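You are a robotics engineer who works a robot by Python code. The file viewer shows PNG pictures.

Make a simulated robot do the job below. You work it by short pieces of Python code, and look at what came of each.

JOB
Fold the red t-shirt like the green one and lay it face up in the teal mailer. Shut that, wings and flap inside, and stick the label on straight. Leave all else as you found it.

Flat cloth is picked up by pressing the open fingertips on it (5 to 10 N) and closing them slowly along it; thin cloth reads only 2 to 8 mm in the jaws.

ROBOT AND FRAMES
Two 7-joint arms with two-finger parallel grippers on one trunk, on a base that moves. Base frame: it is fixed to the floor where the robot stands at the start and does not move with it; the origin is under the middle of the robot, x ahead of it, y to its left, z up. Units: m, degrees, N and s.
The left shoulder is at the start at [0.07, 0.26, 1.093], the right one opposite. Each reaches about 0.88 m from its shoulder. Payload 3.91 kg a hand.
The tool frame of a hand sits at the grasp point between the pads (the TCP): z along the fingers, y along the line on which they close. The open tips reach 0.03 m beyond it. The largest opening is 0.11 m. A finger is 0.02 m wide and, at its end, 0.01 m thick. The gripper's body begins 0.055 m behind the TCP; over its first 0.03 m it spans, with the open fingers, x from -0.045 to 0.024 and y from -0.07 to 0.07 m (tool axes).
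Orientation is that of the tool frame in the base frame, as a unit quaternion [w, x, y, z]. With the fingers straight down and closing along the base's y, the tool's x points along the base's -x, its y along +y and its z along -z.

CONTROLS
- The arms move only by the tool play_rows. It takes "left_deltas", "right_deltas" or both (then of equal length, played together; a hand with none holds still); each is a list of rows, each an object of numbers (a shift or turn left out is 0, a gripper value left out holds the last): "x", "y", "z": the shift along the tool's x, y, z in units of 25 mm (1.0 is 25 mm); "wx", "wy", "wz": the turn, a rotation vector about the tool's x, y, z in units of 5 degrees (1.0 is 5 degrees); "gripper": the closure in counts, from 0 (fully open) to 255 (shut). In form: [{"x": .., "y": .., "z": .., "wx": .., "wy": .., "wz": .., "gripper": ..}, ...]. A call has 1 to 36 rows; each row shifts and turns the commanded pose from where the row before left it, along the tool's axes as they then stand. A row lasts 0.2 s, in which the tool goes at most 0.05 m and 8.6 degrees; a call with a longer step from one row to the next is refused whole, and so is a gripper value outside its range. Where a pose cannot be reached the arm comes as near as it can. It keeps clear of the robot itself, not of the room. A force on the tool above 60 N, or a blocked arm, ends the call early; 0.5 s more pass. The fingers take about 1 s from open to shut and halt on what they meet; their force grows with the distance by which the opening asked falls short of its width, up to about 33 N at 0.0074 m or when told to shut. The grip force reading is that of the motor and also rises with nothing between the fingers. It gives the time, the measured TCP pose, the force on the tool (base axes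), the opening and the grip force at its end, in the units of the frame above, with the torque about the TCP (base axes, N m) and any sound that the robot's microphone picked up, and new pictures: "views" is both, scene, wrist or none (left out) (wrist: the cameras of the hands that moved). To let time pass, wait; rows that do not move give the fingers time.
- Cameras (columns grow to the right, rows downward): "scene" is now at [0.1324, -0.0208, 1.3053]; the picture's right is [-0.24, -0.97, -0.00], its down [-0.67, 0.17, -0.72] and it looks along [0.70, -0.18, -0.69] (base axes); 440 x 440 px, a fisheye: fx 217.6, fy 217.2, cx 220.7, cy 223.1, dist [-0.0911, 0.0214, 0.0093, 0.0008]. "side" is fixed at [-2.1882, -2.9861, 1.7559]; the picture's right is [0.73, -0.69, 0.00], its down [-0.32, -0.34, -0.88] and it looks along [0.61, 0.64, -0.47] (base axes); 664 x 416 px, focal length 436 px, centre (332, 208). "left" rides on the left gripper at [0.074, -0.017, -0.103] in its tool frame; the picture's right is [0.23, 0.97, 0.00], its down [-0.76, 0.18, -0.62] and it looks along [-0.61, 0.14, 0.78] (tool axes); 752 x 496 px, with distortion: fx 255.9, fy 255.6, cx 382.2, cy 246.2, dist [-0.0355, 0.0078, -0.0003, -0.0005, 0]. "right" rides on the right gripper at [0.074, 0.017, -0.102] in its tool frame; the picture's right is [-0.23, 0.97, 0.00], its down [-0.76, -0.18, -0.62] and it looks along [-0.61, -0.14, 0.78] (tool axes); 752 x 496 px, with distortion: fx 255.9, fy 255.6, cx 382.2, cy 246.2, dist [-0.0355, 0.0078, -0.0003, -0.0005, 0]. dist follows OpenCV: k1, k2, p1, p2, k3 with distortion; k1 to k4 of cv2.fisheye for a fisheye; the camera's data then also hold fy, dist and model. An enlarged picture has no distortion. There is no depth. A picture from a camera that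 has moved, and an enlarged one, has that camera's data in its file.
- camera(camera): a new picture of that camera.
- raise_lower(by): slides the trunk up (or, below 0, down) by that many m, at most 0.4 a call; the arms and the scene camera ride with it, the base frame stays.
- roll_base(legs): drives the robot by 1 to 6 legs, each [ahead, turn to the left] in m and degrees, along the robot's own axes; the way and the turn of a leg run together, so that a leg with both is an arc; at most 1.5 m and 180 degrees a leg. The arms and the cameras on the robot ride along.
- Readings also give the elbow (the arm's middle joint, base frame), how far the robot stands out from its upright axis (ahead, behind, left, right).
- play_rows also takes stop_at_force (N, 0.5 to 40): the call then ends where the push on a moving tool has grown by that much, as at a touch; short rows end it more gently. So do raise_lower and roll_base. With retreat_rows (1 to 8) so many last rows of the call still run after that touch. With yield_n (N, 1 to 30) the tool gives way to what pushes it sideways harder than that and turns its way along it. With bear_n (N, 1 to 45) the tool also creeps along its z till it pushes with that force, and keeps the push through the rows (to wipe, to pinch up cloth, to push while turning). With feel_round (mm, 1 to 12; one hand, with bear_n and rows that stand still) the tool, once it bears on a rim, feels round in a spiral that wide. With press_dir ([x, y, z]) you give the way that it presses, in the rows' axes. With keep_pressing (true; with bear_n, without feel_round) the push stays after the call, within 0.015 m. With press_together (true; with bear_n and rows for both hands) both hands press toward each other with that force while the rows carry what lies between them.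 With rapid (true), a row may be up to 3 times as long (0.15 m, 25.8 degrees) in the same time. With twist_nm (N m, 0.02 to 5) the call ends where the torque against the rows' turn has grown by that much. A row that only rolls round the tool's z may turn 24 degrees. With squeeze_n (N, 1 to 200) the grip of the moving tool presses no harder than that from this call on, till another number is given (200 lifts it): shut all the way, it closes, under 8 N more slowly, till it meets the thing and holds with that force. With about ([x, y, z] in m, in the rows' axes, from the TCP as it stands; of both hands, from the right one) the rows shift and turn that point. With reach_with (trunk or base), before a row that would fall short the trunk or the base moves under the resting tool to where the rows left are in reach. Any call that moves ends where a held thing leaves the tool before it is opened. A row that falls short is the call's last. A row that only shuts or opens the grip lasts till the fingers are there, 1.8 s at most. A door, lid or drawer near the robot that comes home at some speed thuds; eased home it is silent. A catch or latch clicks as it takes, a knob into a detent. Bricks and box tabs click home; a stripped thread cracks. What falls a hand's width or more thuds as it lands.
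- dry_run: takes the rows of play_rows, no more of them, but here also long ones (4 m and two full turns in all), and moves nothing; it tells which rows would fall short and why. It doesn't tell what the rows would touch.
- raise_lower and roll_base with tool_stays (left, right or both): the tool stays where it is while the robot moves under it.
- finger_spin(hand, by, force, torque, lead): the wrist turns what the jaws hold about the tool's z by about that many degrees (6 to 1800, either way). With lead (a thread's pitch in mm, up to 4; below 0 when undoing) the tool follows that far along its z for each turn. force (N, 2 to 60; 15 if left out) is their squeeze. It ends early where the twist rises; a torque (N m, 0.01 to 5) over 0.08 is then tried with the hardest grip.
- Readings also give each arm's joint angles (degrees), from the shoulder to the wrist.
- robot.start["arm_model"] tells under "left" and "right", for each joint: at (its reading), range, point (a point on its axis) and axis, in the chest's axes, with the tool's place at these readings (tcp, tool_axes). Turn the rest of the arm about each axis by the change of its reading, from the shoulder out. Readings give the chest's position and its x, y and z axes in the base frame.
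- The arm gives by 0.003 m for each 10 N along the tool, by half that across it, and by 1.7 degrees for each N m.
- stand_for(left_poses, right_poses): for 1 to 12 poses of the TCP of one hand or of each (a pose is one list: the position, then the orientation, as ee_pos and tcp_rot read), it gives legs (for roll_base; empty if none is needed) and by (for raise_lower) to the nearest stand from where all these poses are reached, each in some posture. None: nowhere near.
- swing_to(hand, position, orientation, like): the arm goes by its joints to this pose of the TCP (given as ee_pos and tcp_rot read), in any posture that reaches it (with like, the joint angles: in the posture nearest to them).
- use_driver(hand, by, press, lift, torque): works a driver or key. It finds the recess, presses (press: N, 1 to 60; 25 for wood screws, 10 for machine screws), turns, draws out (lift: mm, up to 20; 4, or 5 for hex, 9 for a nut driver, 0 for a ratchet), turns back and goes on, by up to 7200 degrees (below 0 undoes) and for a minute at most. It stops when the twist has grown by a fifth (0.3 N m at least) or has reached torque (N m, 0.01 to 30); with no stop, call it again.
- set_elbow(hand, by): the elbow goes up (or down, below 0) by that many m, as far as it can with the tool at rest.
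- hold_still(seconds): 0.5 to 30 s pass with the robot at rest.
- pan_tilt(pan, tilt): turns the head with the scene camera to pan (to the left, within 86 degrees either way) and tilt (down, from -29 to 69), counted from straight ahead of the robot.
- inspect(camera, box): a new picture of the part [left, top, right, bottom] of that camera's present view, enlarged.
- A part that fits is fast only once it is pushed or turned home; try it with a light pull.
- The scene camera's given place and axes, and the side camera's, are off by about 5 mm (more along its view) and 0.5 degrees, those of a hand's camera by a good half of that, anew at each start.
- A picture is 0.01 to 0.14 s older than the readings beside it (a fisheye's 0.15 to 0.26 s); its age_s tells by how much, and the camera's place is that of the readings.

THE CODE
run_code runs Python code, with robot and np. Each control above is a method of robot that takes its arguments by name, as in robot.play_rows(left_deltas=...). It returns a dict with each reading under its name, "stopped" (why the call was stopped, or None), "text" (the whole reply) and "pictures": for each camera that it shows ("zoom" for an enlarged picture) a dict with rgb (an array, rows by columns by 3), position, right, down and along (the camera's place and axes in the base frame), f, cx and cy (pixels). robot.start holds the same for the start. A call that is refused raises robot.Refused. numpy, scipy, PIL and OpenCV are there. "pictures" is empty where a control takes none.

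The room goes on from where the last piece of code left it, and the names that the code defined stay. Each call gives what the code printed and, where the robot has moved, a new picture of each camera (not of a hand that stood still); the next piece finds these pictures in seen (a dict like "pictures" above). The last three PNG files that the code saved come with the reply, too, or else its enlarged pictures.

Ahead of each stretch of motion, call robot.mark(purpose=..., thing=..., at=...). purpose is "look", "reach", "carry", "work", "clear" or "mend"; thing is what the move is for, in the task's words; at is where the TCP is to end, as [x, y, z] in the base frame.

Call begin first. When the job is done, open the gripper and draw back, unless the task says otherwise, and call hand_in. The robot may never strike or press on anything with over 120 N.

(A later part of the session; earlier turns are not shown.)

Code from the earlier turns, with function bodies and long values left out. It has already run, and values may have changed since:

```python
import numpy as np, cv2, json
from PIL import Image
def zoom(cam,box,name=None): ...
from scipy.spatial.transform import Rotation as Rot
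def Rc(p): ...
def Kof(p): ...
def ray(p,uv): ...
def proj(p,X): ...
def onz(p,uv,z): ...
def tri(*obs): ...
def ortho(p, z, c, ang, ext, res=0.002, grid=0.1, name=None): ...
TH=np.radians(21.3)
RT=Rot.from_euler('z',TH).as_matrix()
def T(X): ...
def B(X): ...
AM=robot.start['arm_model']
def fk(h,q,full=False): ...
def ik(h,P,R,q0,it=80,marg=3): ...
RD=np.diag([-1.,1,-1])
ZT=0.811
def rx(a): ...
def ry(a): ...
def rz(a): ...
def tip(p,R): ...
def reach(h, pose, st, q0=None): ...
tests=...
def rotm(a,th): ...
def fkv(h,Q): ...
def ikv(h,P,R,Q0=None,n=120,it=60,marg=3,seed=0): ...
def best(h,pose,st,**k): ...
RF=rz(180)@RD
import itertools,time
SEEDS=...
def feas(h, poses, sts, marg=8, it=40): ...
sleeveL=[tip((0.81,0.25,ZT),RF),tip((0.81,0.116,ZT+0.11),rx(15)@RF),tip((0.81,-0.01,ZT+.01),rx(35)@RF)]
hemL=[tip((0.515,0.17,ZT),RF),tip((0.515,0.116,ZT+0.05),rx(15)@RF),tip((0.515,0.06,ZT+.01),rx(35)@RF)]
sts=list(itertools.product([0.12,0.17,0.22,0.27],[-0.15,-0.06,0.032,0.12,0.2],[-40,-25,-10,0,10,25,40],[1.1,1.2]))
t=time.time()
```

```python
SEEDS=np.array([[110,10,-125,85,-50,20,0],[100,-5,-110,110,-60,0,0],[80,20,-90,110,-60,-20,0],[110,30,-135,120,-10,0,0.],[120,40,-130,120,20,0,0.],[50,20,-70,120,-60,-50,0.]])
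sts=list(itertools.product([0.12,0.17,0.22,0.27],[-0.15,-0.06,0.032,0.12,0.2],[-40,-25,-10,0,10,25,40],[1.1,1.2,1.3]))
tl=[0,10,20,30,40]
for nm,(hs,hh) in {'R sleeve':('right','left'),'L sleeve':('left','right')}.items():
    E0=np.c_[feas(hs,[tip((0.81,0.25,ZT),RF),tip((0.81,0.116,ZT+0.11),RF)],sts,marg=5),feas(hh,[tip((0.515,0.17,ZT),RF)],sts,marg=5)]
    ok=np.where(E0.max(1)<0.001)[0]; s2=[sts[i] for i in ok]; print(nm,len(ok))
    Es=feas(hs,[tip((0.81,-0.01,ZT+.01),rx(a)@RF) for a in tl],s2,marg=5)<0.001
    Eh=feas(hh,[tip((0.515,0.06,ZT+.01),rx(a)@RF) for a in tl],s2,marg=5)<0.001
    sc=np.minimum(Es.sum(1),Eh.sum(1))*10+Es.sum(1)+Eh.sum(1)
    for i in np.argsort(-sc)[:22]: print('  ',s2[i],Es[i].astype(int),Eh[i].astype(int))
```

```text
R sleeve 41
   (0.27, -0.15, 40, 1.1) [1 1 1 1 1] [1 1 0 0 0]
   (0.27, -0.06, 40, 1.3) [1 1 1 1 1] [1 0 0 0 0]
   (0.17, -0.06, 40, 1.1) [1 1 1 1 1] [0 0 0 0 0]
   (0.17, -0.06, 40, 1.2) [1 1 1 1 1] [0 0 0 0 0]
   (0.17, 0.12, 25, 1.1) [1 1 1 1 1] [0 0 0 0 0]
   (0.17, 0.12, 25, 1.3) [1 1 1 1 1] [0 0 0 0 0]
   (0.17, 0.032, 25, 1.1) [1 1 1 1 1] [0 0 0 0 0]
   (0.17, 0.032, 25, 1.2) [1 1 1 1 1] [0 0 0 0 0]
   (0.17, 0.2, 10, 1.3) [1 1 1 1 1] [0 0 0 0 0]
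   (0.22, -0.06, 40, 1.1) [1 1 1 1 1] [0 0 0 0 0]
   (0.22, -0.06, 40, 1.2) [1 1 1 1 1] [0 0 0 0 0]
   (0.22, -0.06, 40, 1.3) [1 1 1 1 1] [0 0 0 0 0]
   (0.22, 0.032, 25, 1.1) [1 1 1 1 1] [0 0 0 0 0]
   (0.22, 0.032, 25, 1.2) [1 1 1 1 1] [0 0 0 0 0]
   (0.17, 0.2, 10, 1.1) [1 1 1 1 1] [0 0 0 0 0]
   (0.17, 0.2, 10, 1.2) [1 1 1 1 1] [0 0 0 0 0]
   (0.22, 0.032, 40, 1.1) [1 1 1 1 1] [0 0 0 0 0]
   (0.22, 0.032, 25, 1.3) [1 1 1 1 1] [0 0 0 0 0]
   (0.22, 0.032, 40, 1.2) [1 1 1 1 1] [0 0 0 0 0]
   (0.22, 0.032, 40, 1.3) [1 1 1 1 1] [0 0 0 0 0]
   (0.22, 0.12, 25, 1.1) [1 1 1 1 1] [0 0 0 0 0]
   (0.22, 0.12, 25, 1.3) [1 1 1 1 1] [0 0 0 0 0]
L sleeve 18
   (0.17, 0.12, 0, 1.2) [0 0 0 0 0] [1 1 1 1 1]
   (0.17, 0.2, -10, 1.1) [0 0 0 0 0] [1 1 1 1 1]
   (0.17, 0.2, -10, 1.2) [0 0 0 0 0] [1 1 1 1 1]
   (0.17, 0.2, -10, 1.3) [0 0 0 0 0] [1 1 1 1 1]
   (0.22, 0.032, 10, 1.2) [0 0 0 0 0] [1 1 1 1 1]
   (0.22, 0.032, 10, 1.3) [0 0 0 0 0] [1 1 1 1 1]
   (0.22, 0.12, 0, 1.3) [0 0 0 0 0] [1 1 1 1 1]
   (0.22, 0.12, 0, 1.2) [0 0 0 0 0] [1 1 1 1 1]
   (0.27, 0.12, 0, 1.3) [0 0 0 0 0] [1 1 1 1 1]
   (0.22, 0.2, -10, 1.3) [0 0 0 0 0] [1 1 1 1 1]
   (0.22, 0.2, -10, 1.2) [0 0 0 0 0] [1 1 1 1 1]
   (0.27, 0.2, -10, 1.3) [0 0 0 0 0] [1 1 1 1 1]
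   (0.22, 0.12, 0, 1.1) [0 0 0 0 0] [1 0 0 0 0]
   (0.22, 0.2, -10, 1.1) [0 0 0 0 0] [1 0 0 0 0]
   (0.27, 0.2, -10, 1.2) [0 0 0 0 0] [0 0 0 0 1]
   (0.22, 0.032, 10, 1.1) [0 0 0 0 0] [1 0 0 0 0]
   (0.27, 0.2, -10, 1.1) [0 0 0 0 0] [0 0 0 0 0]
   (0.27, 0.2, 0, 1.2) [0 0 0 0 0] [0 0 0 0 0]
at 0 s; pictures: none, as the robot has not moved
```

```python
VC=0.032
sts=list(itertools.product([0.15,0.19,0.23,0.27,0.31],[0.1,0.15,0.2,0.25,0.3,0.35,0.4],[-60,-50,-40,-30,-20],[1.1,1.2,1.3]))
def anyf(h,pl,sts): return feas(h,pl,sts,marg=5).min(1)
R0=RF
def var(p,leans,tilts): return [tip(p,ry(-l)@rx(t)@R0) for l in leans for t in tilts]
t=time.time()
C={}
C['Ls0']=anyf('left',var((0.81,0.25,ZT),[0],[0]),sts)
C['Ls1']=anyf('left',var((0.81,-0.01,ZT+.01),[0,15],[0]),sts)
C['Lh0']=anyf('right',var((0.515,0.17,ZT),[0],[0]),sts)
C['Lh0l']=anyf('right',var((0.515,0.17,ZT),[0,15,25],[0]),sts)
C['Lh1']=anyf('right',var((0.515,0.06,ZT+.01),[0],[15]),sts)
C['Rs0']=anyf('left',var((0.81,-0.186,ZT),[0],[0]),sts)
C['Rs0l']=anyf('left',var((0.81,-0.186,ZT),[0,15,25],[0]),sts)
C['Rs1']=anyf('left',var((0.81,0.074,ZT+.01),[0],[-15]),sts)
C['Rh0']=anyf('right',var((0.515,-0.106,ZT),[0],[0]),sts)
C['Rh1']=anyf('right',var((0.515,0.004,ZT+.01),[0,15],[0]),sts)
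print(time.time()-t,list(C))
E=np.array(list(C.values())).T
for nm,cols in {'left fold':[0,1,2,4],'left lean':[0,1,3,4],'right fold':[5,7,8,9],'right lean':[6,7,8,9],'both':[0,1,3,4,6,7,8,9]}.items():
    m=E[:,cols].max(1); print(nm,(m<0.001).sum())
    for i in np.argsort(m.round(3),kind='stable')[:10]: print('  ',sts[i],E[i].round(3))
```

```text
19.73346734046936 ['Ls0', 'Ls1', 'Lh0', 'Lh0l', 'Lh1', 'Rs0', 'Rs0l', 'Rs1', 'Rh0', 'Rh1']
left fold 84
   (0.15, 0.2, -20, 1.1) [0.    0.    0.    0.    0.    0.135 0.1   0.    0.    0.   ]
   (0.15, 0.2, -20, 1.2) [0.    0.    0.    0.    0.    0.144 0.105 0.    0.    0.   ]
   (0.15, 0.2, -20, 1.3) [0.    0.    0.    0.    0.    0.159 0.116 0.    0.    0.   ]
   (0.15, 0.3, -30, 1.2) [0.    0.    0.    0.    0.    0.157 0.128 0.    0.    0.   ]
   (0.15, 0.35, -40, 1.1) [0.    0.    0.    0.    0.    0.163 0.109 0.    0.    0.   ]
   (0.19, 0.2, -20, 1.1) [0.    0.    0.    0.    0.    0.12  0.113 0.    0.    0.   ]
   (0.19, 0.2, -20, 1.2) [0.    0.    0.    0.    0.    0.134 0.087 0.    0.    0.   ]
   (0.19, 0.2, -20, 1.3) [0.    0.    0.    0.    0.    0.149 0.104 0.    0.    0.   ]
   (0.19, 0.25, -30, 1.1) [0.    0.    0.    0.    0.    0.095 0.06  0.    0.    0.   ]
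   (0.19, 0.25, -30, 1.3) [0.    0.    0.    0.    0.    0.127 0.09  0.    0.    0.   ]
left lean 152
   (0.15, 0.1, -20, 1.3) [0.    0.    0.056 0.    0.    0.088 0.044 0.    0.    0.   ]
   (0.15, 0.15, -40, 1.3) [0.    0.    0.101 0.    0.    0.053 0.    0.    0.    0.   ]
   (0.15, 0.15, -30, 1.3) [0.    0.    0.063 0.    0.    0.098 0.024 0.    0.    0.   ]
   (0.15, 0.2, -40, 1.3) [0.    0.    0.072 0.    0.    0.091 0.013 0.    0.    0.   ]
   (0.15, 0.2, -20, 1.1) [0.    0.    0.    0.    0.    0.135 0.1   0.    0.    0.   ]
   (0.15, 0.2, -20, 1.2) [0.    0.    0.    0.    0.    0.144 0.105 0.    0.    0.   ]
   (0.15, 0.2, -20, 1.3) [0.    0.    0.    0.    0.    0.159 0.116 0.    0.    0.   ]
   (0.15, 0.25, -50, 1.3) [0.    0.    0.083 0.    0.    0.081 0.009 0.    0.    0.   ]
   (0.15, 0.25, -40, 1.3) [0.    0.    0.043 0.    0.    0.131 0.05  0.    0.    0.   ]
   (0.15, 0.25, -30, 1.3) [0.    0.    0.001 0.    0.    0.17  0.123 0.    0.    0.   ]
right fold 60
   (0.19, 0.15, -50, 1.3) [0.    0.    0.071 0.    0.017 0.    0.    0.    0.    0.   ]
   (0.19, 0.15, -40, 1.1) [0.    0.    0.113 0.108 0.    0.    0.    0.    0.    0.   ]
   (0.19, 0.2, -50, 1.1) [0.    0.    0.119 0.097 0.    0.    0.    0.    0.    0.   ]
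   (0.19, 0.2, -50, 1.2) [0.    0.    0.112 0.07  0.    0.    0.    0.    0.    0.   ]
   (0.19, 0.25, -60, 1.1) [0.    0.    0.127 0.087 0.02  0.    0.    0.    0.    0.   ]
   (0.19, 0.25, -60, 1.2) [0.    0.    0.12  0.059 0.021 0.    0.    0.    0.    0.   ]
   (0.23, 0.1, -30, 1.1) [0.    0.    0.109 0.109 0.    0.    0.    0.    0.    0.   ]
   (0.23, 0.1, -30, 1.2) [0.    0.    0.103 0.103 0.    0.    0.    0.    0.    0.   ]
   (0.23, 0.15, -50, 1.3) [0.    0.    0.042 0.    0.    0.    0.    0.    0.    0.   ]
   (0.23, 0.15, -40, 1.1) [0.    0.    0.109 0.109 0.    0.    0.    0.    0.    0.   ]
right lean 132
   (0.15, 0.1, -30, 1.1) [0.    0.    0.112 0.109 0.    0.034 0.    0.    0.    0.   ]
   (0.15, 0.1, -30, 1.2) [0.    0.    0.108 0.022 0.    0.04  0.    0.    0.    0.   ]
   (0.15, 0.1, -30, 1.3) [0.    0.    0.095 0.001 0.    0.064 0.    0.    0.    0.   ]
   (0.15, 0.15, -40, 1.1) [0.    0.    0.121 0.106 0.    0.022 0.    0.    0.    0.   ]
   (0.15, 0.15, -40, 1.2) [0.    0.    0.116 0.019 0.    0.029 0.    0.    0.    0.   ]
   (0.15, 0.15, -40, 1.3) [0.    0.    0.101 0.    0.    0.053 0.    0.    0.    0.   ]
   (0.15, 0.15, -30, 1.2) [0.    0.    0.073 0.064 0.    0.057 0.    0.    0.    0.   ]
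   (0.15, 0.2, -50, 1.1) [0.    0.    0.131 0.1   0.014 0.012 0.    0.    0.    0.   ]
   (0.15, 0.2, -50, 1.2) [0.    0.    0.125 0.076 0.015 0.021 0.    0.    0.    0.   ]
   (0.15, 0.2, -50, 1.3) [0.    0.    0.113 0.    0.017 0.041 0.    0.    0.    0.   ]
both 26
   (0.15, 0.15, -40, 1.3) [0.    0.    0.101 0.    0.    0.053 0.    0.    0.    0.   ]
   (0.19, 0.1, -30, 1.3) [0.    0.    0.087 0.    0.    0.036 0.    0.    0.    0.   ]
   (0.19, 0.15, -40, 1.3) [0.    0.    0.089 0.    0.    0.027 0.    0.    0.    0.   ]
   (0.19, 0.2, -50, 1.3) [0.    0.    0.093 0.    0.    0.02  0.    0.    0.    0.   ]
   (0.19, 0.25, -50, 1.3) [0.    0.    0.067 0.    0.    0.059 0.    0.    0.    0.   ]
   (0.23, 0.1, -30, 1.3) [0.    0.    0.082 0.    0.    0.01  0.    0.    0.    0.   ]
   (0.23, 0.15, -50, 1.3) [0.    0.    0.042 0.    0.    0.    0.    0.    0.    0.   ]
   (0.23, 0.15, -40, 1.3) [0.    0.    0.081 0.    0.    0.003 0.    0.    0.    0.   ]
   (0.23, 0.2, -50, 1.3) [0.    0.    0.081 0.    0.    0.    0.    0.    0.    0.   ]
   (0.23, 0.3, -60, 1.3) [0.    0.    0.061 0.    0.    0.034 0.    0.    0.    0.   ]
at 0 s; pictures: none, as the robot has not moved
```

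```python
sts=list(itertools.product([0.17,0.2,0.23,0.26],[0.14,0.18,0.22,0.26],[-60,-55,-50,-45,-40,-35,-30,-25,-20,-15,-10],[1.093,1.18,1.26]))
def margin(h,pl,sts):
    M=np.zeros(len(sts)); idx=np.arange(len(sts))
    for mg in(4,8,12,16):
        if len(idx)==0: break
        ok=feas(h,pl,[sts[i] for i in idx],marg=mg).max(1)<0.001; idx=idx[ok]; M[idx]=mg
    return M
ML=np.minimum(margin('left',[tip((0.81,0.25,ZT),RF),tip((0.81,0.116,ZT+.11),RF),tip((0.81,-0.02,ZT+.02),ry(-10)@RF)],sts),
              margin('right',[tip((0.515,0.17,ZT),RF),tip((0.515,0.04,ZT+.02),rx(25)@RF)],sts))
MR=np.minimum(margin('left',[tip((0.81,-0.186,ZT),RF),tip((0.81,-0.05,ZT+.11),RF),tip((0.81,0.084,ZT+.02),rx(-25)@RF)],sts),
              margin('right',[tip((0.515,-0.106,ZT),RF),tip((0.515,0.024,ZT+.02),rx(-10)@RF)],sts))
D={}
for s,a,b in zip(sts,ML,MR): D.setdefault((s[0],s[1],s[3]),[]).append((s[2],a,b))
for k,v in D.items():
    a=max(x[1] for x in v); b=max(x[2] for x in v)
    if min(a,b)>=4: print(k,'left',a,[x[0] for x in v if x[1]==a],'right',b,[x[0] for x in v if x[2]==b])
```

```text
(0.26, 0.26, 1.093) left 4.0 [-30, -25] right 4.0 [-50]
at 0 s; pictures: none, as the robot has not moved
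```

```python
PL={'Ls0':('left',tip((0.81,0.25,ZT),RF)),'Lsm':('left',tip((0.81,0.116,ZT+.11),RF)),'Ls1':('left',tip((0.81,-0.02,ZT+.02),RF)),'Ls1l':('left',tip((0.81,-0.02,ZT+.02),ry(-20)@RF)),
'Lh0':('right',tip((0.515,0.17,ZT),RF)),'Lh1':('right',tip((0.515,0.04,ZT+.02),rx(25)@RF)),
'Rs0':('left',tip((0.81,-0.186,ZT),RF)),'Rs0l':('left',tip((0.81,-0.186,ZT),ry(-15)@RF)),'Rsm':('left',tip((0.81,-0.05,ZT+.11),RF)),'Rs1':('left',tip((0.81,0.084,ZT+.02),rx(-25)@RF)),
'Rh0':('right',tip((0.515,-0.106,ZT),RF)),'Rh1':('right',tip((0.515,0.024,ZT+.02),RF))}
MM={k:margin(h,[p],sts) for k,(h,p) in PL.items()}
A=np.array(list(MM.values())).T; print(list(MM))
for nm,cols in {'L':[0,1,2,4,5],'Ll':[0,1,3,4,5],'R':[6,8,9,10,11],'Rl':[7,8,9,10,11]}.items():
    m=A[:,cols].min(1); print(nm)
    for i in np.argsort(-m-0.01*A[:,cols].sum(1))[:12]: print('  ',sts[i],A[i].astype(int))
```

```text
['Ls0', 'Lsm', 'Ls1', 'Ls1l', 'Lh0', 'Lh1', 'Rs0', 'Rs0l', 'Rsm', 'Rs1', 'Rh0', 'Rh1']
L
   (0.26, 0.26, -30, 1.18) [16 16 16 12  4 16  0  0  8 16 16 12]
   (0.26, 0.26, -35, 1.26) [16 16 16 16  4 16  0  0 16 16 16 16]
   (0.26, 0.26, -30, 1.26) [16 16 12 12  4 16  0  0  8 16 16 16]
   (0.23, 0.26, -30, 1.093) [16 16 12 12  4 16  0  0  0 16 16 12]
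   (0.23, 0.26, -30, 1.18) [16 16 12 12  4 16  0  0  4 16 16 16]
   (0.23, 0.22, -25, 1.18) [16 16 12 12  4 16  0  0  4 16 16 16]
   (0.26, 0.22, -25, 1.26) [16 16 12 12  4 16  0  0  8 16 16 16]
   (0.26, 0.26, -30, 1.093) [16 16 16 12  4  8  0  0  4 16 12  8]
   (0.23, 0.22, -25, 1.26) [16 16  8 12  4 16  0  0  4 16 16 16]
   (0.2, 0.26, -30, 1.093) [16 16  8 12  4 16  0  0  0 16 16 16]
   (0.2, 0.22, -25, 1.18) [16 16  8 12  4 16  0  0  0 16 16 16]
   (0.2, 0.26, -30, 1.18) [16 16  8 12  4 16  0  0  0 16 16 16]
Ll
   (0.26, 0.26, -25, 1.26) [16 16  0  8  8 16  0  0  0 16 16 16]
   (0.23, 0.22, -20, 1.26) [16 16  0  8  8 16  0  0  0 16 16 16]
   (0.23, 0.26, -25, 1.18) [16 16  0  8  8 16  0  0  0 16 16 12]
   (0.23, 0.26, -25, 1.26) [16 16  0  8  8 16  0  0  0 16 16 16]
   (0.2, 0.26, -25, 1.26) [16 16  0  8  8 16  0  0  0 16 16 16]
   (0.2, 0.26, -25, 1.093) [16 16  0  8  8 16  0  0  0 16 16 16]
   (0.2, 0.22, -20, 1.26) [16 16  0  8  8 16  0  0  0 16 16 16]
   (0.2, 0.22, -20, 1.18) [16 16  0  8  8 16  0  0  0 16 16 16]
   (0.17, 0.26, -25, 1.26) [16 16  0  8  8 16  0  0  0 16 16 16]
   (0.17, 0.26, -25, 1.18) [16 16  0  8  8 16  0  0  0 16 16 16]
   (0.17, 0.22, -20, 1.26) [16 16  0  8  8 16  0  0  0 16 16 16]
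   (0.17, 0.22, -20, 1.18) [16 16  0  8  8 16  0  0  0 16 16 16]
R
   (0.26, 0.22, -45, 1.093) [ 8 16 16 16  0 16 12 16 16 16 16 12]
   (0.26, 0.26, -55, 1.18) [12 16 16 16  0 16 16 16 16 16 16  8]
   (0.26, 0.22, -50, 1.093) [ 4 12 16 16  0 16 16 16 16 12 16  8]
   (0.26, 0.26, -55, 1.093) [ 4 12 16 12  0 16 16 16 16 12 16  8]
   (0.26, 0.22, -45, 1.18) [16 16 16 16  0 16 12 12 16 16 16  8]
   (0.26, 0.18, -40, 1.093) [12 16 16 16  0 16 12 12 16 16 16  8]
   (0.26, 0.18, -40, 1.18) [16 16 16 16  0 16 12 12 16 16 16  8]
   (0.23, 0.18, -40, 1.093) [12 16 16 16  0 16 12 12 16 16 16  8]
   (0.26, 0.26, -55, 1.26) [16 16 16 16  0 16  8 16 16 16 16  8]
   (0.26, 0.22, -50, 1.26) [16 16 16 16  0 16 16 16 16 16 16  4]
   (0.26, 0.18, -45, 1.26) [16 16 16 16  0 16 16 16 16 16 16  4]
   (0.23, 0.22, -50, 1.18) [16 16 16 16  0 16 16 16 16 16 16  4]
Rl
   (0.26, 0.22, -45, 1.093) [ 8 16 16 16  0 16 12 16 16 16 16 12]
   (0.26, 0.26, -50, 1.093) [ 8 16 16 16  0 16  4 12 16 16 16 12]
   (0.26, 0.26, -50, 1.18) [16 16 16 16  0 16  0 12 16 16 16 12]
   (0.26, 0.26, -55, 1.26) [16 16 16 16  0 16  8 16 16 16 16  8]
   (0.26, 0.26, -55, 1.18) [12 16 16 16  0 16 16 16 16 16 16  8]
   (0.23, 0.26, -50, 1.18) [16 16 16 16  0 16  0 12 16 16 16  8]
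   (0.26, 0.22, -45, 1.18) [16 16 16 16  0 16 12 12 16 16 16  8]
   (0.26, 0.22, -40, 1.26) [16 16 16 16  0 16  0  8 16 16 16 12]
   (0.23, 0.22, -45, 1.18) [16 16 16 16  0 16  0 12 16 16 16  8]
   (0.2, 0.18, -40, 1.093) [12 12 16 16  0 16  0 12 16 16 16  8]
   (0.23, 0.22, -40, 1.26) [16 16 16 16  0 16  0  8 16 16 16 12]
   (0.23, 0.22, -45, 1.093) [12 12 16 16  0 16  0 12 16 16 16  8]
at 0 s; pictures: none, as the robot has not moved
```

```python
from scipy.spatial.transform import Slerp
ST=dict(robot.start)
def upd(r,show=True):
    global ST
    ST.update({k:v for k,v in r.items() if k not in('pictures',)})
    if show: brief(r)
    return r
def q2R(q): return Rot.from_quat([q[1],q[2],q[3],q[0]]).as_matrix()
def R2q(R): x,y,z,w=Rot.from_matrix(R).as_quat(); return [float(w),float(x),float(y),float(z)]
def cur(h): return (T(ST[h+'_ee_pos']),RT.T@q2R(ST[h+'_tcp_rot']))
def tipof(h): p,R=cur(h); return p+0.03*R[:,2]
def stand():
    c=T(ST['chest position']); ax=np.array(ST['chest axes'][0]); return (c[0],c[1],np.degrees(np.arctan2(ax[1],ax[0])-TH),c[2])
def brief(r):
    print('t',r.get('clock'),'stopped:',r.get('stopped'),'| stand',np.round(stand(),3))
    for h in('left','right'):
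        p,R=cur(h)
        print(' ',h,'tip',tipof(h).round(4),'z',R[:,2].round(2),'x',R[:,0].round(2),'F',T(ST[h+'_ft_force']).round(1),'gap',ST[h+'_finger_gap'],'gf',ST[h+'_finger_force'],'q',np.round(ST[h+'_joint angles']).astype(int).tolist())
def mark(purpose,thing,at): robot.mark(purpose=purpose,thing=thing,at=[float(x) for x in B(at)])
mark('reach','red t-shirt',(0.81,0.25,0.9))
r=upd(robot.raise_lower(by=0.09)); print(r['text'])
tg=B([0.24,0.23,0]); a=np.degrees(np.arctan2(tg[1],tg[0])); d=np.hypot(*tg[:2])
r=upd(robot.roll_base(legs=[[0,float(a)],[float(d),0],[0,float(21.3-26-a)]])); print(r['text'])
```

```text
t 1.7 stopped: None | stand [  0.001  -0.001 -21.3     1.183]
  left tip [ 0.3803 -0.0744  1.0561] z [-0.  0. -1.] x [-0.93  0.36  0.  ] F [-0.1  0.1  0.2] gap 0.1101 gf 0.1 q [145, 5, -124, 125, -38, 32, -152]
  right tip [ 0.2752 -0.4664  1.0722] z [-0.  0. -1.] x [-0.93  0.37  0.  ] F [-0.3 -0.1  0.1] gap 0.1101 gf 0.0 q [142, 46, -125, 123, -76, 31, 160]
clock: 1.7
left_ee_pos: [0.3814, 0.0688, 1.0861]
left_tcp_rot: [-0.001, 0.0, 1.0, 0.001]
left_ft_force: [-0.1, 0.1, 0.2]
left_ft_torque: [-0.02, -0.01, 0.0]
left_finger_gap: 0.1101
left_finger_force: 0.1
left_joint angles: [144.8, 5.4, -123.7, 124.8, -37.9, 31.6, -152.4]
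left_elbow: [0.303, 0.27, 1.483]
right_ee_pos: [0.4259, -0.3346, 1.1022]
right_tcp_rot: [-0.001, 0.001, 1.0, 0.0]
right_ft_force: [-0.2, -0.2, 0.1]
right_ft_torque: [0.02, -0.04, 0.0]
right_finger_gap: 0.1101
right_finger_force: 0.0
right_joint angles: [141.6, 45.7, -125.2, 123.0, -75.6, 31.0, 160.4]
right_elbow: [0.259, -0.513, 1.393]
trunk travel left (down, up): [-0.693, 0.247]
robot x, y, heading: [0.002, -0.0028, 0.1]
stands out: [0.48, 0.28, 0.35, 0.59]
chest position: [0.0007, -0.0004, 1.1828]
chest axes: [[1.0, 0.0, -0.0007], [0.0, 1.0, 0.0004], [0.0007, -0.0004, 1.0]]
head pan, tilt: [-14.1, 43.9]
t 10.2 stopped: None | stand [  0.237   0.227 -27.592   1.183]
  left tip [0.6068 0.1127 1.0564] z [-0.  0. -1.] x [-0.89  0.46  0.  ] F [-0.3  0.1  0.3] gap 0.1101 gf 0.1 q [145, 6, -124, 125, -38, 32, -152]
  right tip [ 0.4597 -0.2663  1.0733] z [ 0.  0. -1.] x [-0.89  0.47  0.  ] F [-0.2  0.2 -0.3] gap 0.1101 gf 0.1 q [142, 46, -125, 123, -76, 31, 160]
clock: 10.2
left_ee_pos: [0.5245, 0.3254, 1.0864]
left_tcp_rot: [-0.001, 0.055, 0.998, 0.001]
left_ft_force: [-0.3, 0.0, 0.3]
left_ft_torque: [0.01, -0.04, 0.0]
left_finger_gap: 0.1101
left_finger_force: 0.1
left_joint angles: [144.7, 5.6, -123.6, 124.9, -38.0, 31.5, -152.5]
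left_elbow: [0.469, 0.534, 1.483]
right_ee_pos: [0.525, -0.0811, 1.1033]
right_tcp_rot: [0.0, 0.056, 0.998, 0.0]
right_ft_force: [-0.3, 0.1, -0.3]
right_ft_torque: [-0.02, -0.04, 0.0]
right_finger_gap: 0.1101
right_finger_force: 0.1
right_joint angles: [141.5, 45.7, -125.0, 122.9, -75.8, 31.0, 160.4]
right_elbow: [0.34, -0.241, 1.393]
trunk travel left (down, up): [-0.693, 0.247]
robot x, y, heading: [0.1417, 0.3009, -6.1]
stands out: [0.48, 0.28, 0.35, 0.59]
chest position: [0.1385, 0.2975, 1.1828]
chest axes: [[0.994, -0.1096, 0.0], [0.1096, 0.994, 0.0003], [0.0, -0.0003, 1.0]]
head pan, tilt: [-14.1, 44.0]
at 10 s; pictures: scene, right, left, side
```

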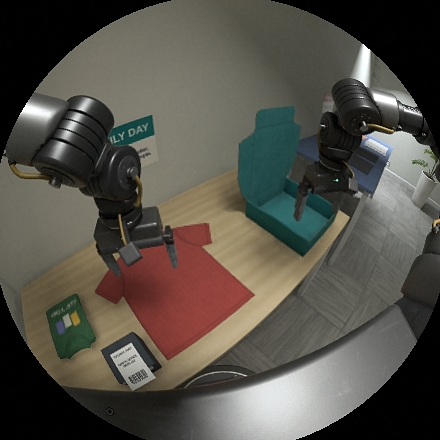

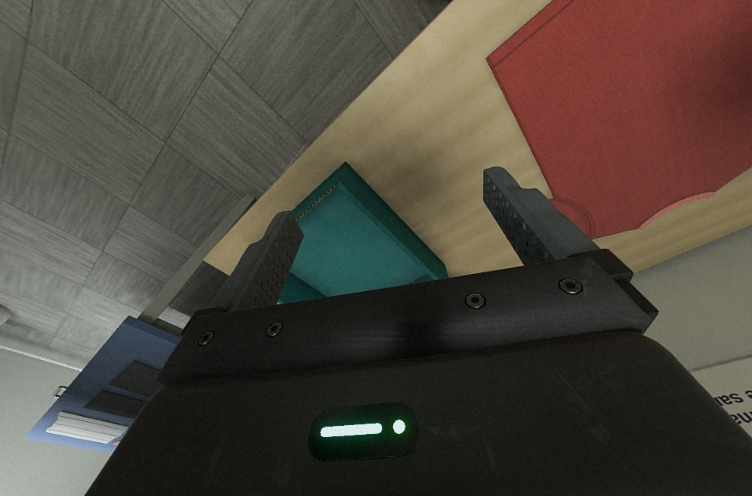

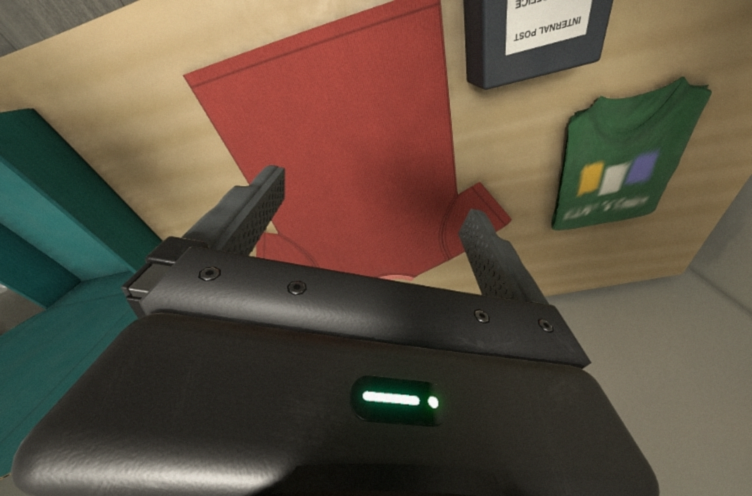

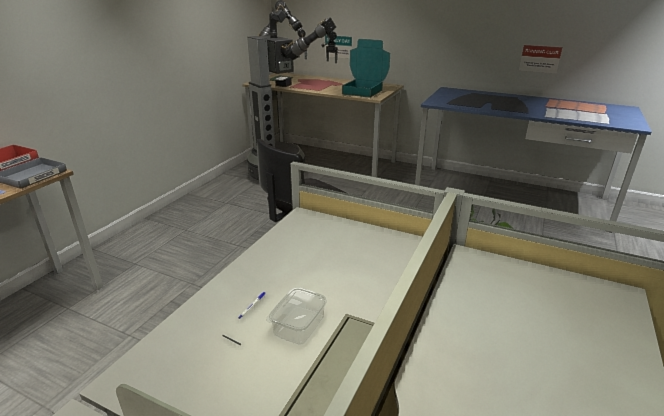

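```python
from PIL import ImageDraw
def tmap(cam,z,u0,u1,v0,v1,res=0.001,tiles=(2,2),name=None,pic=None,grid=0.05):
    # top-down map in table axes: up=+u, right=-v
    p0=pic if pic is not None else robot.camera(camera=cam)['pictures'][cam]
    W=int(round((v1-v0)/res));H=int(round((u1-u0)/res)); out=np.zeros((H,W,3),np.uint8)
    vv,uu=np.meshgrid(v1-(np.arange(W)+.5)*res,u1-(np.arange(H)+.5)*res)
    X=B(np.dstack([uu,vv,np.full_like(uu,z)]).reshape(-1,3)).reshape(H,W,3)
    def rm(p,Xs):
        uv=np.nan_to_num(proj(p,Xs.reshape(-1,3)),nan=-1e4).astype(np.float32).reshape(Xs.shape[0],Xs.shape[1],2)
        ok=(uv[...,0]>1)&(uv[...,1]>1)&(uv[...,0]<p['rgb'].shape[1]-2)&(uv[...,1]<p['rgb'].shape[0]-2)
        return cv2.remap(p['rgb'],uv[...,0],uv[...,1],cv2.INTER_CUBIC),ok,uv
    out,_,UV=rm(p0,X)
    if pic is None and tiles:
      for a in np.array_split(np.arange(H),tiles[0]):
        for b in np.array_split(np.arange(W),tiles[1]):
            s=np.s_[a[0]:a[-1]+1,b[0]:b[-1]+1]; uv=UV[s].reshape(-1,2); h0,w0=p0['rgb'].shape[:2]
            uv=uv[(uv>-5e3).all(1)]
            if len(uv)==0: continue
            box=[int(max(0,uv[:,0].min()-2)),int(max(0,uv[:,1].min()-2)),int(min(w0,uv[:,0].max()+3)),int(min(h0,uv[:,1].max()+3))]
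            try: p=zoom(cam,box)
            except Exception as ex: continue
            im,ok,_=rm(p,X[s]); out[s][ok]=im[ok]
    raw=out.copy()
    if name:
        I=Image.fromarray(out); d=ImageDraw.Draw(I)
        for u in np.arange(np.ceil(u0/grid)*grid,u1,grid):
            y=(u1-u)/res; d.text((2,y-5),'%.2f'%u,fill=(255,255,0))
            for v in np.arange(np.ceil(v0/grid)*grid,v1,grid):
                x=(v1-v)/res; d.line([x-3,y,x+3,y],fill=(255,255,0)); d.line([x,y-3,x,y+3],fill=(255,255,0))
        for v in np.arange(np.ceil(v0/grid)*grid,v1,grid): d.text(((v1-v)/res-12,2),'%.2f'%v,fill=(255,255,0))
        I.save(name)
    return raw
m=tmap('scene',0.813,0.40,1.0,-0.35,0.35,res=0.0008,name='a.png',tiles=(3,3))
m=tmap('scene',0.83,0.40,0.9,0.18,0.58,res=0.0007,name='b.png')
m=tmap('left',0.813,0.40,1.0,-0.25,0.55,res=0.001,name='c.png',pic=seen['left'])
S1=dict(seen)
```

```text
at 10 s; pictures: a.png, b.png, c.png
```

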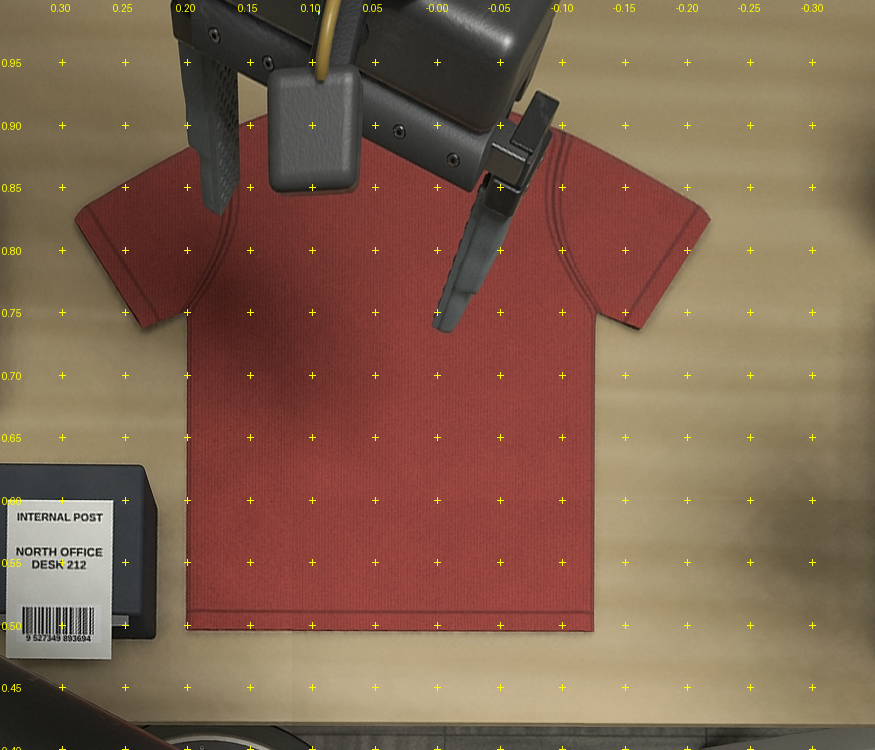

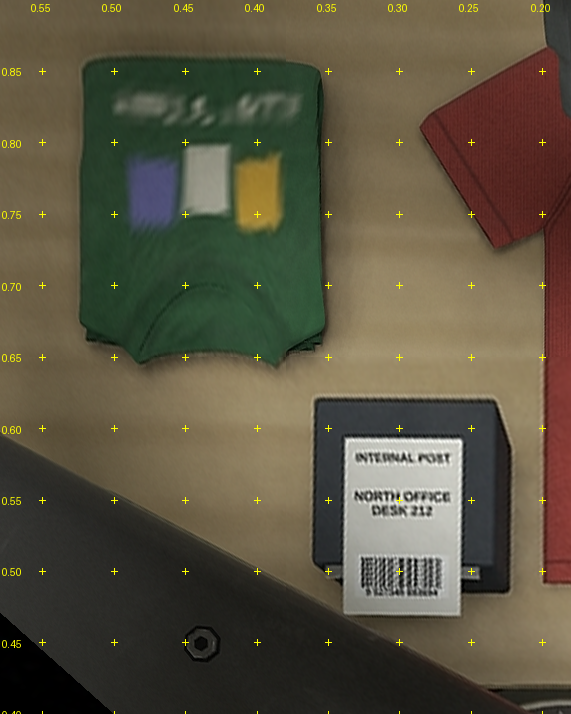

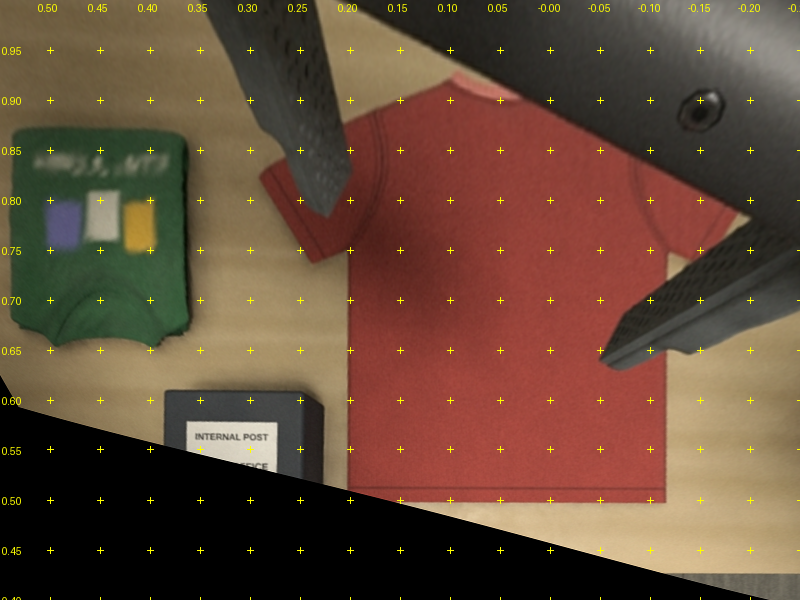

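```python
def G(gap): return int(round(np.clip(255*(1-gap/0.11),0,255)))
def rows_from(p0,poses,grips=None):
    p,R=p0; out=[]
    for i,(p1,R1) in enumerate(poses):
        d=R.T@(p1-p)/0.025; w=np.degrees(Rot.from_matrix(R.T@R1).as_rotvec())/5
        row=dict(x=float(d[0]),y=float(d[1]),z=float(d[2]),wx=float(w[0]),wy=float(w[1]),wz=float(w[2]))
        if grips is not None and grips[i] is not None: row['gripper']=int(grips[i])
        out.append(row); p,R=p1,R1
    return out
def ease(n,a=0.2):
    t=(np.arange(n)+.5)/n; v=np.minimum(1,np.minimum(t,1-t)/a+0.15) if a>0 else np.ones(n); return np.cumsum(v)/v.sum()
def bez(P,s):
    P=[np.array(x,float) for x in P]
    def f(t):
        Q=P
        while len(Q)>1: Q=[a*(1-t)+b*t for a,b in zip(Q[:-1],Q[1:])]
        return Q[0]
    ts=np.linspace(0,1,200); X=np.array([f(t) for t in ts]); L=np.r_[0,np.cumsum(np.linalg.norm(np.diff(X,axis=0),axis=1))]
    if L[-1]<1e-9: return np.tile(X[0],(len(s),1))
    return np.array([np.interp(s,L/L[-1],X[:,k]) for k in range(3)]).T
def rint(R0,R1,s,spin=0):
    # turn from R0 to R1; spin: yaw (deg, about vertical) taken out first so that long turns keep their sense
    Ra=rz(spin).T@R1; w=Rot.from_matrix(Ra@R0.T).as_rotvec()
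    return [rz(spin*t)@Rot.from_rotvec(w*t).as_matrix()@R0 for t in s]
def path(h,ctrl,R1,n,spin=0,a=0.2,rs=1.0,p0=None):
    # Bezier of the fingertip point from where it is through the control points
    p,R=cur(h) if p0 is None else p0; s=ease(n,a); X=bez([p+0.03*R[:,2]]+list(ctrl),s); Rs=rint(R,R1,np.minimum(1,s/rs),spin)
    return [tip(x,r) for x,r in zip(X,Rs)]
def args(L,Rr,gl,gr):
    k={}
    for h,P,g in(('left',L,gl),('right',Rr,gr)):
        if P is None: continue
        if g is not None and np.isscalar(g): g=[g]*len(P)
        k[h+'_deltas']=rows_from(cur(h),P,g)
    return k
def steps(k):
    return {h:(round(max(np.linalg.norm([r['x'],r['y'],r['z']]) for r in v)*.025,3),round(max(np.linalg.norm([r['wx'],r['wy'],r['wz']]) for r in v)*5,1),len(v)) for h,v in k.items()}
def dry(L=None,R=None):
    k=args(L,R,None,None); print(steps(k)); r=robot.dry_run(**k); print(r['text']); return r
def play(L=None,R=None,gl=None,gr=None,show=True,**kw):
    r=robot.play_rows(**args(L,R,gl,gr),**kw); upd(r,show)
    extra=[l for l in r['text'].split('\n') if not l.split(':')[0] in r or l.startswith('sound')]
    if extra: print('  >>',extra)
    return r
PLa=path('left',[(0.815,0.255,1.03),(0.815,0.255,0.845)],RF,30,spin=207,a=0.12)
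PRa=path('right',[(0.48,0.0,1.05),(0.515,0.175,1.02),(0.515,0.175,0.95),(0.515,0.175,0.845)],RD,30,rs=0.7)
dry(PLa,PRa)
```

```text
{'left_deltas': (np.float64(0.013), np.float64(7.6), 30), 'right_deltas': (np.float64(0.022), np.float64(1.5), 30)}
right hand would fall short: row 6, 7, 8, 9, 10, 11, 12, 13, 14, 15, 16, 17, 18, 19, 20, 21, 22, 23, 24, 25, 26, 27, 29 (row 6: joint 5, 7 at its end (1 is at the shoulder); short by 0.013 m and 1.0 degrees; the last pose is in reach with the trunk moved by 0.15 m; with reach_with the robot looks for a place from which the rows are in reach)
at 10 s; pictures: scene, side
```

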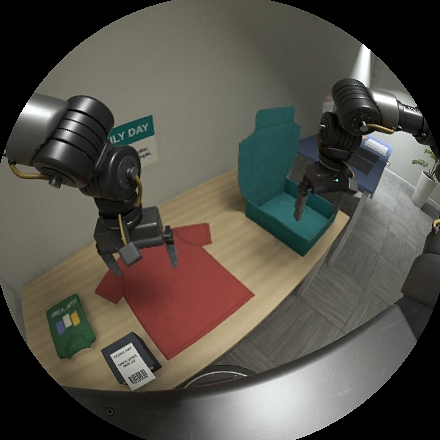

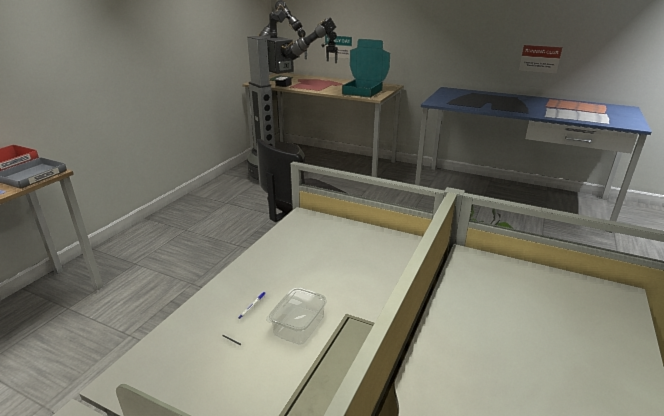

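```python
st=stand()
for z in(0.811,0.845,0.9,0.95):
    for nm,R0 in(('near',RD),('far',RF),('near lean10',ry(-10)@RD)):
        print(z,nm,best('right',tip((0.515,0.175,z),R0),st,marg=1))
for p in [(0.5,-0.1,1.0),(0.53,0.0,0.95),(0.54,0.1,0.9),(0.515,0.04,0.83)]:
    print(p,best('right',tip(p,RD),st,marg=1))
print(best('right',tip((0.515,0.04,0.83),rx(30)@RD),st,marg=1))
```

```text
0.811 near ok n=12 marg 2 [  89.  -21. -106.  112.  -76.   -7. -165.] elbow z -0.04..-0.00 best -0.02
0.811 far ok n=20 marg 2 [  85.  -21. -103.  111.  -81.   -8.   14.] elbow z -0.04..-0.00 best -0.04
0.811 near lean10 NO 0.006 [  86.  -22. -105.  119.  -83.  -19. -157.]
0.845 near ok n=12 marg 2 [  90.  -21.  -99.  114.  -82.   -4. -163.] elbow z -0.01..0.04 best -0.01
0.845 far ok n=20 marg 2 [  91.  -21. -100.  114.  -81.   -3.   17.] elbow z -0.01..0.04 best -0.00
0.845 near lean10 NO 0.007 [  91.  -22. -101.  122.  -83.  -14. -154.]
0.9 near ok n=14 marg 2 [  97.  -20.  -93.  117.  -82.    4. -161.] elbow z 0.04..0.13 best 0.04
0.9 far ok n=22 marg 3 [100. -20. -95. 117. -78.   5.  20.] elbow z 0.04..0.13 best 0.06
0.9 near lean10 NO 0.003 [ 100.  -22.  -94.  125.  -83.   -6. -151.]
0.95 near ok n=15 marg 4 [ 112.  -19.  -93.  119.  -71.   13. -158.] elbow z 0.09..0.22 best 0.13
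0.95 far ok n=23 marg 4 [110. -19. -91. 119. -74.  13.  21.] elbow z 0.09..0.22 best 0.12
0.95 near lean10 ok n=14 marg 2 [ 108.  -21.  -88.  126.  -82.    2. -149.] elbow z 0.11..0.19 best 0.11
(0.5, -0.1, 1.0) ok n=11 marg 2 [ 142.   14. -138.  135.  -35.   18.  170.] elbow z 0.13..0.28 best 0.28
(0.53, 0.0, 0.95) NO 0.013 [ 146.  -16. -146.  130.   -8.   12. -171.]
(0.54, 0.1, 0.9) ok n=10 marg 6 [ 126.  -17. -124.  122.  -36.    9. -164.] elbow z 0.04..0.22 best 0.19
(0.515, 0.04, 0.83) ok n=7 marg 2 [ 120.  -19. -141.  126.  -25.   -4. -170.] elbow z 0.12..0.17 best 0.16
ok n=19 marg 17 [ 73.  27. -88. 124. -65.  -5. 155.] elbow z -0.16..0.10 best -0.10
at 10 s; pictures: none, as the robot has not moved
```

```python
PRa=path('right',[(0.50,-0.08,1.05),(0.53,0.175,1.02),(0.515,0.175,0.95),(0.515,0.175,0.845)],RF,30,spin=207,a=0.12)
ex=lambda P,l:P+l
dry(PLa+[tip((0.815,0.255,0.808),RF),tip((0.815,0.238,0.808),RF),tip((0.815,0.125,0.91),RF),tip((0.815,0.02,0.825),RF),tip((0.815,-0.03,0.825),RF),tip((0.815,-0.03,0.9),RF)],
    PRa+[tip((0.515,0.175,0.808),RF),tip((0.515,0.158,0.808),RF),tip((0.515,0.125,0.845),rx(15)@RF),tip((0.515,0.10,0.825),rx(30)@RF),tip((0.515,0.04,0.825),rx(30)@RF),tip((0.515,0.04,0.9),rx(30)@RF)])
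```

```text
{'left_deltas': (np.float64(0.152), np.float64(7.6), 36), 'right_deltas': (np.float64(0.075), np.float64(15.0), 36)}
every row is in reach
at 10 s; pictures: scene, side
```

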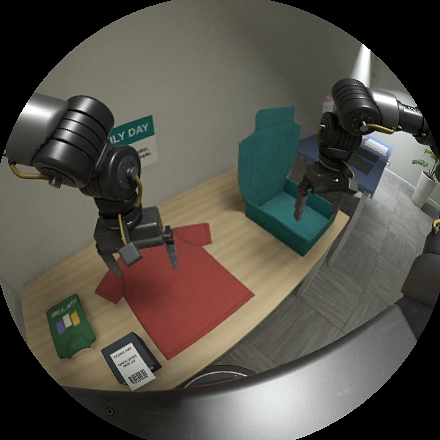

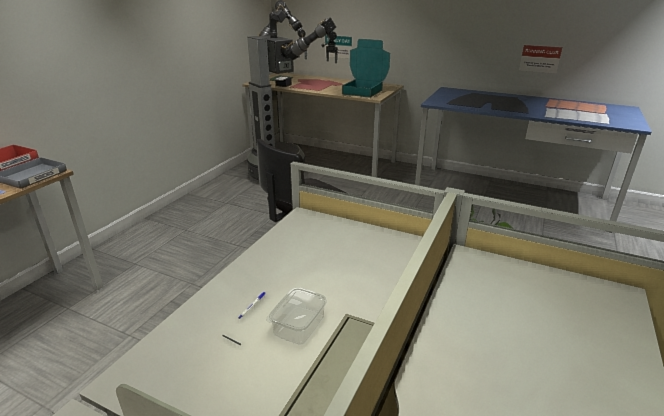

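```python
mark('reach','red t-shirt, left sleeve and left hem corner',(0.815,0.255,0.84))
r=play(PLa,PRa,gl=G(0.042),gr=G(0.040))
```

```text
t 16.6 stopped: None | stand [  0.237   0.227 -27.575   1.182]
  left tip [0.8147 0.2552 0.845 ] z [ 0. -0. -1.] x [1. 0. 0.] F [-0.3  0.   0.5] gap 0.0414 gf 0.1 q [104, 37, -123, 108, -64, 4, 6]
  right tip [0.5156 0.1757 0.8453] z [-0.01  0.   -1.  ] x [ 1.    0.   -0.01] F [-0.5 -0.1  0.1] gap 0.0402 gf 0.0 q [103, -23, -109, 115, -63, 1, 19]
at 17 s; pictures: scene, right, left, side
```

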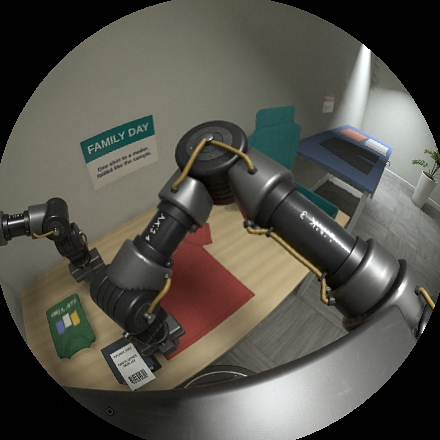

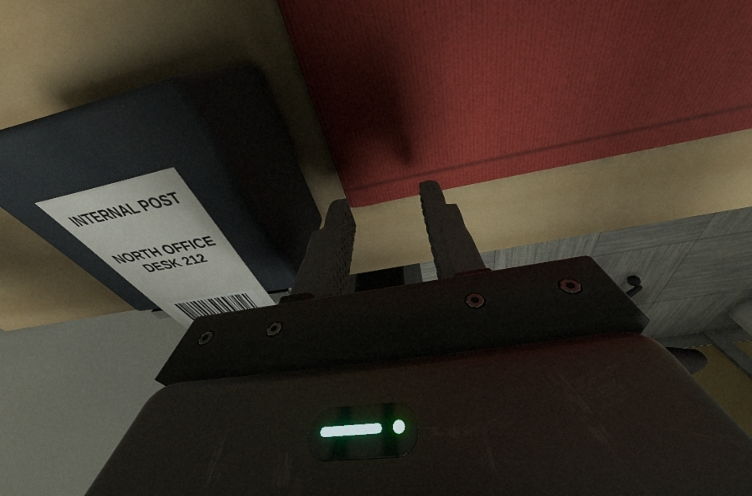

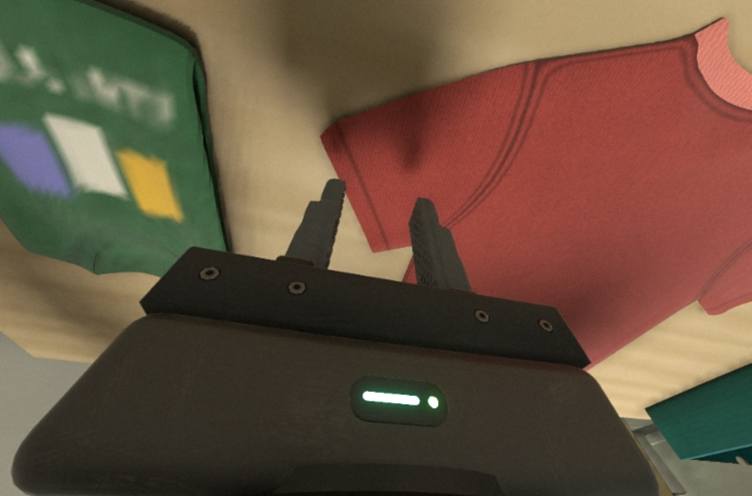

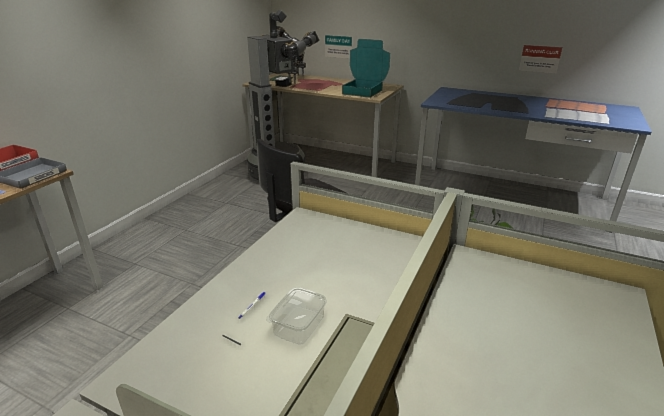

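```python
def fingers(h):
    p,R=cur(h); g=ST[h+'_finger_gap']/2
    return np.array([p+R@np.array([x,s*y,0.03]) for s in(-1,1) for x,y in((0.01,g),(0.01,g+0.01),(-0.01,g+0.01),(-0.01,g))])
def draw(p,pts,name,col=(0,255,255)):
    I=Image.fromarray(p['rgb']); d=ImageDraw.Draw(I)
    for x,y in proj(p,B(pts)):
        if np.isfinite(x): d.ellipse([x-2,y-2,x+2,y+2],outline=col)
    I.save(name)
zl=zoom('left',[280,100,480,260]); draw(zl,fingers('left'),'a.png')
zr=zoom('right',[280,120,480,280]); draw(zr,fingers('right'),'b.png')
S2=dict(seen)
for z in(0.808,0.813):
    print(z,'L',T(onz(seen['left'],[(320,136),(372,251),(413,247),(724,17),(533,60)],z)))
    print(z,'R',T(onz(seen['right'],[(350,207),(278,0),(751,130)],z)))
print('sleeve tip',T(tri((S2['left'],(320,136)),(S1['left'],(512,219)))[0]),'cuff',T(tri((S2['left'],(372,251)),(S1['left'],(479,182)))[0]))
print('label',T(tri((S2['right'],(175,167)),(S1['left'],(506,55)))[0]),T(tri((S2['right'],(35,203)),(S1['left'],(587,35)))[0]))
zoom('scene',[75,110,165,195],'c.png');
```

```text
0.808 L [[0.8347 0.3004 0.808 ]
 [0.7496 0.2486 0.808 ]
 [0.762  0.2156 0.808 ]
 [0.9414 0.1066 0.808 ]
 [0.9024 0.191  0.808 ]]
0.808 R [[ 0.4995  0.2052  0.808 ]
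 [ 0.6185  0.2045  0.808 ]
 [ 0.4962 -0.0626  0.808 ]]
0.813 L [[0.8363 0.2996 0.813 ]
 [0.7537 0.2493 0.813 ]
 [0.7657 0.2173 0.813 ]
 [0.9398 0.1114 0.813 ]
 [0.9019 0.1934 0.813 ]]
0.813 R [[ 0.5022  0.2039  0.813 ]
 [ 0.6177  0.2032  0.813 ]
 [ 0.499  -0.0561  0.813 ]]
sleeve tip [0.8325 0.3001 0.7994] cuff [0.7437 0.2444 0.7992]
label [0.5707 0.2493 0.8783] [0.5722 0.3245 0.8787]
at 17 s; pictures: a.png, b.png, c.png
```

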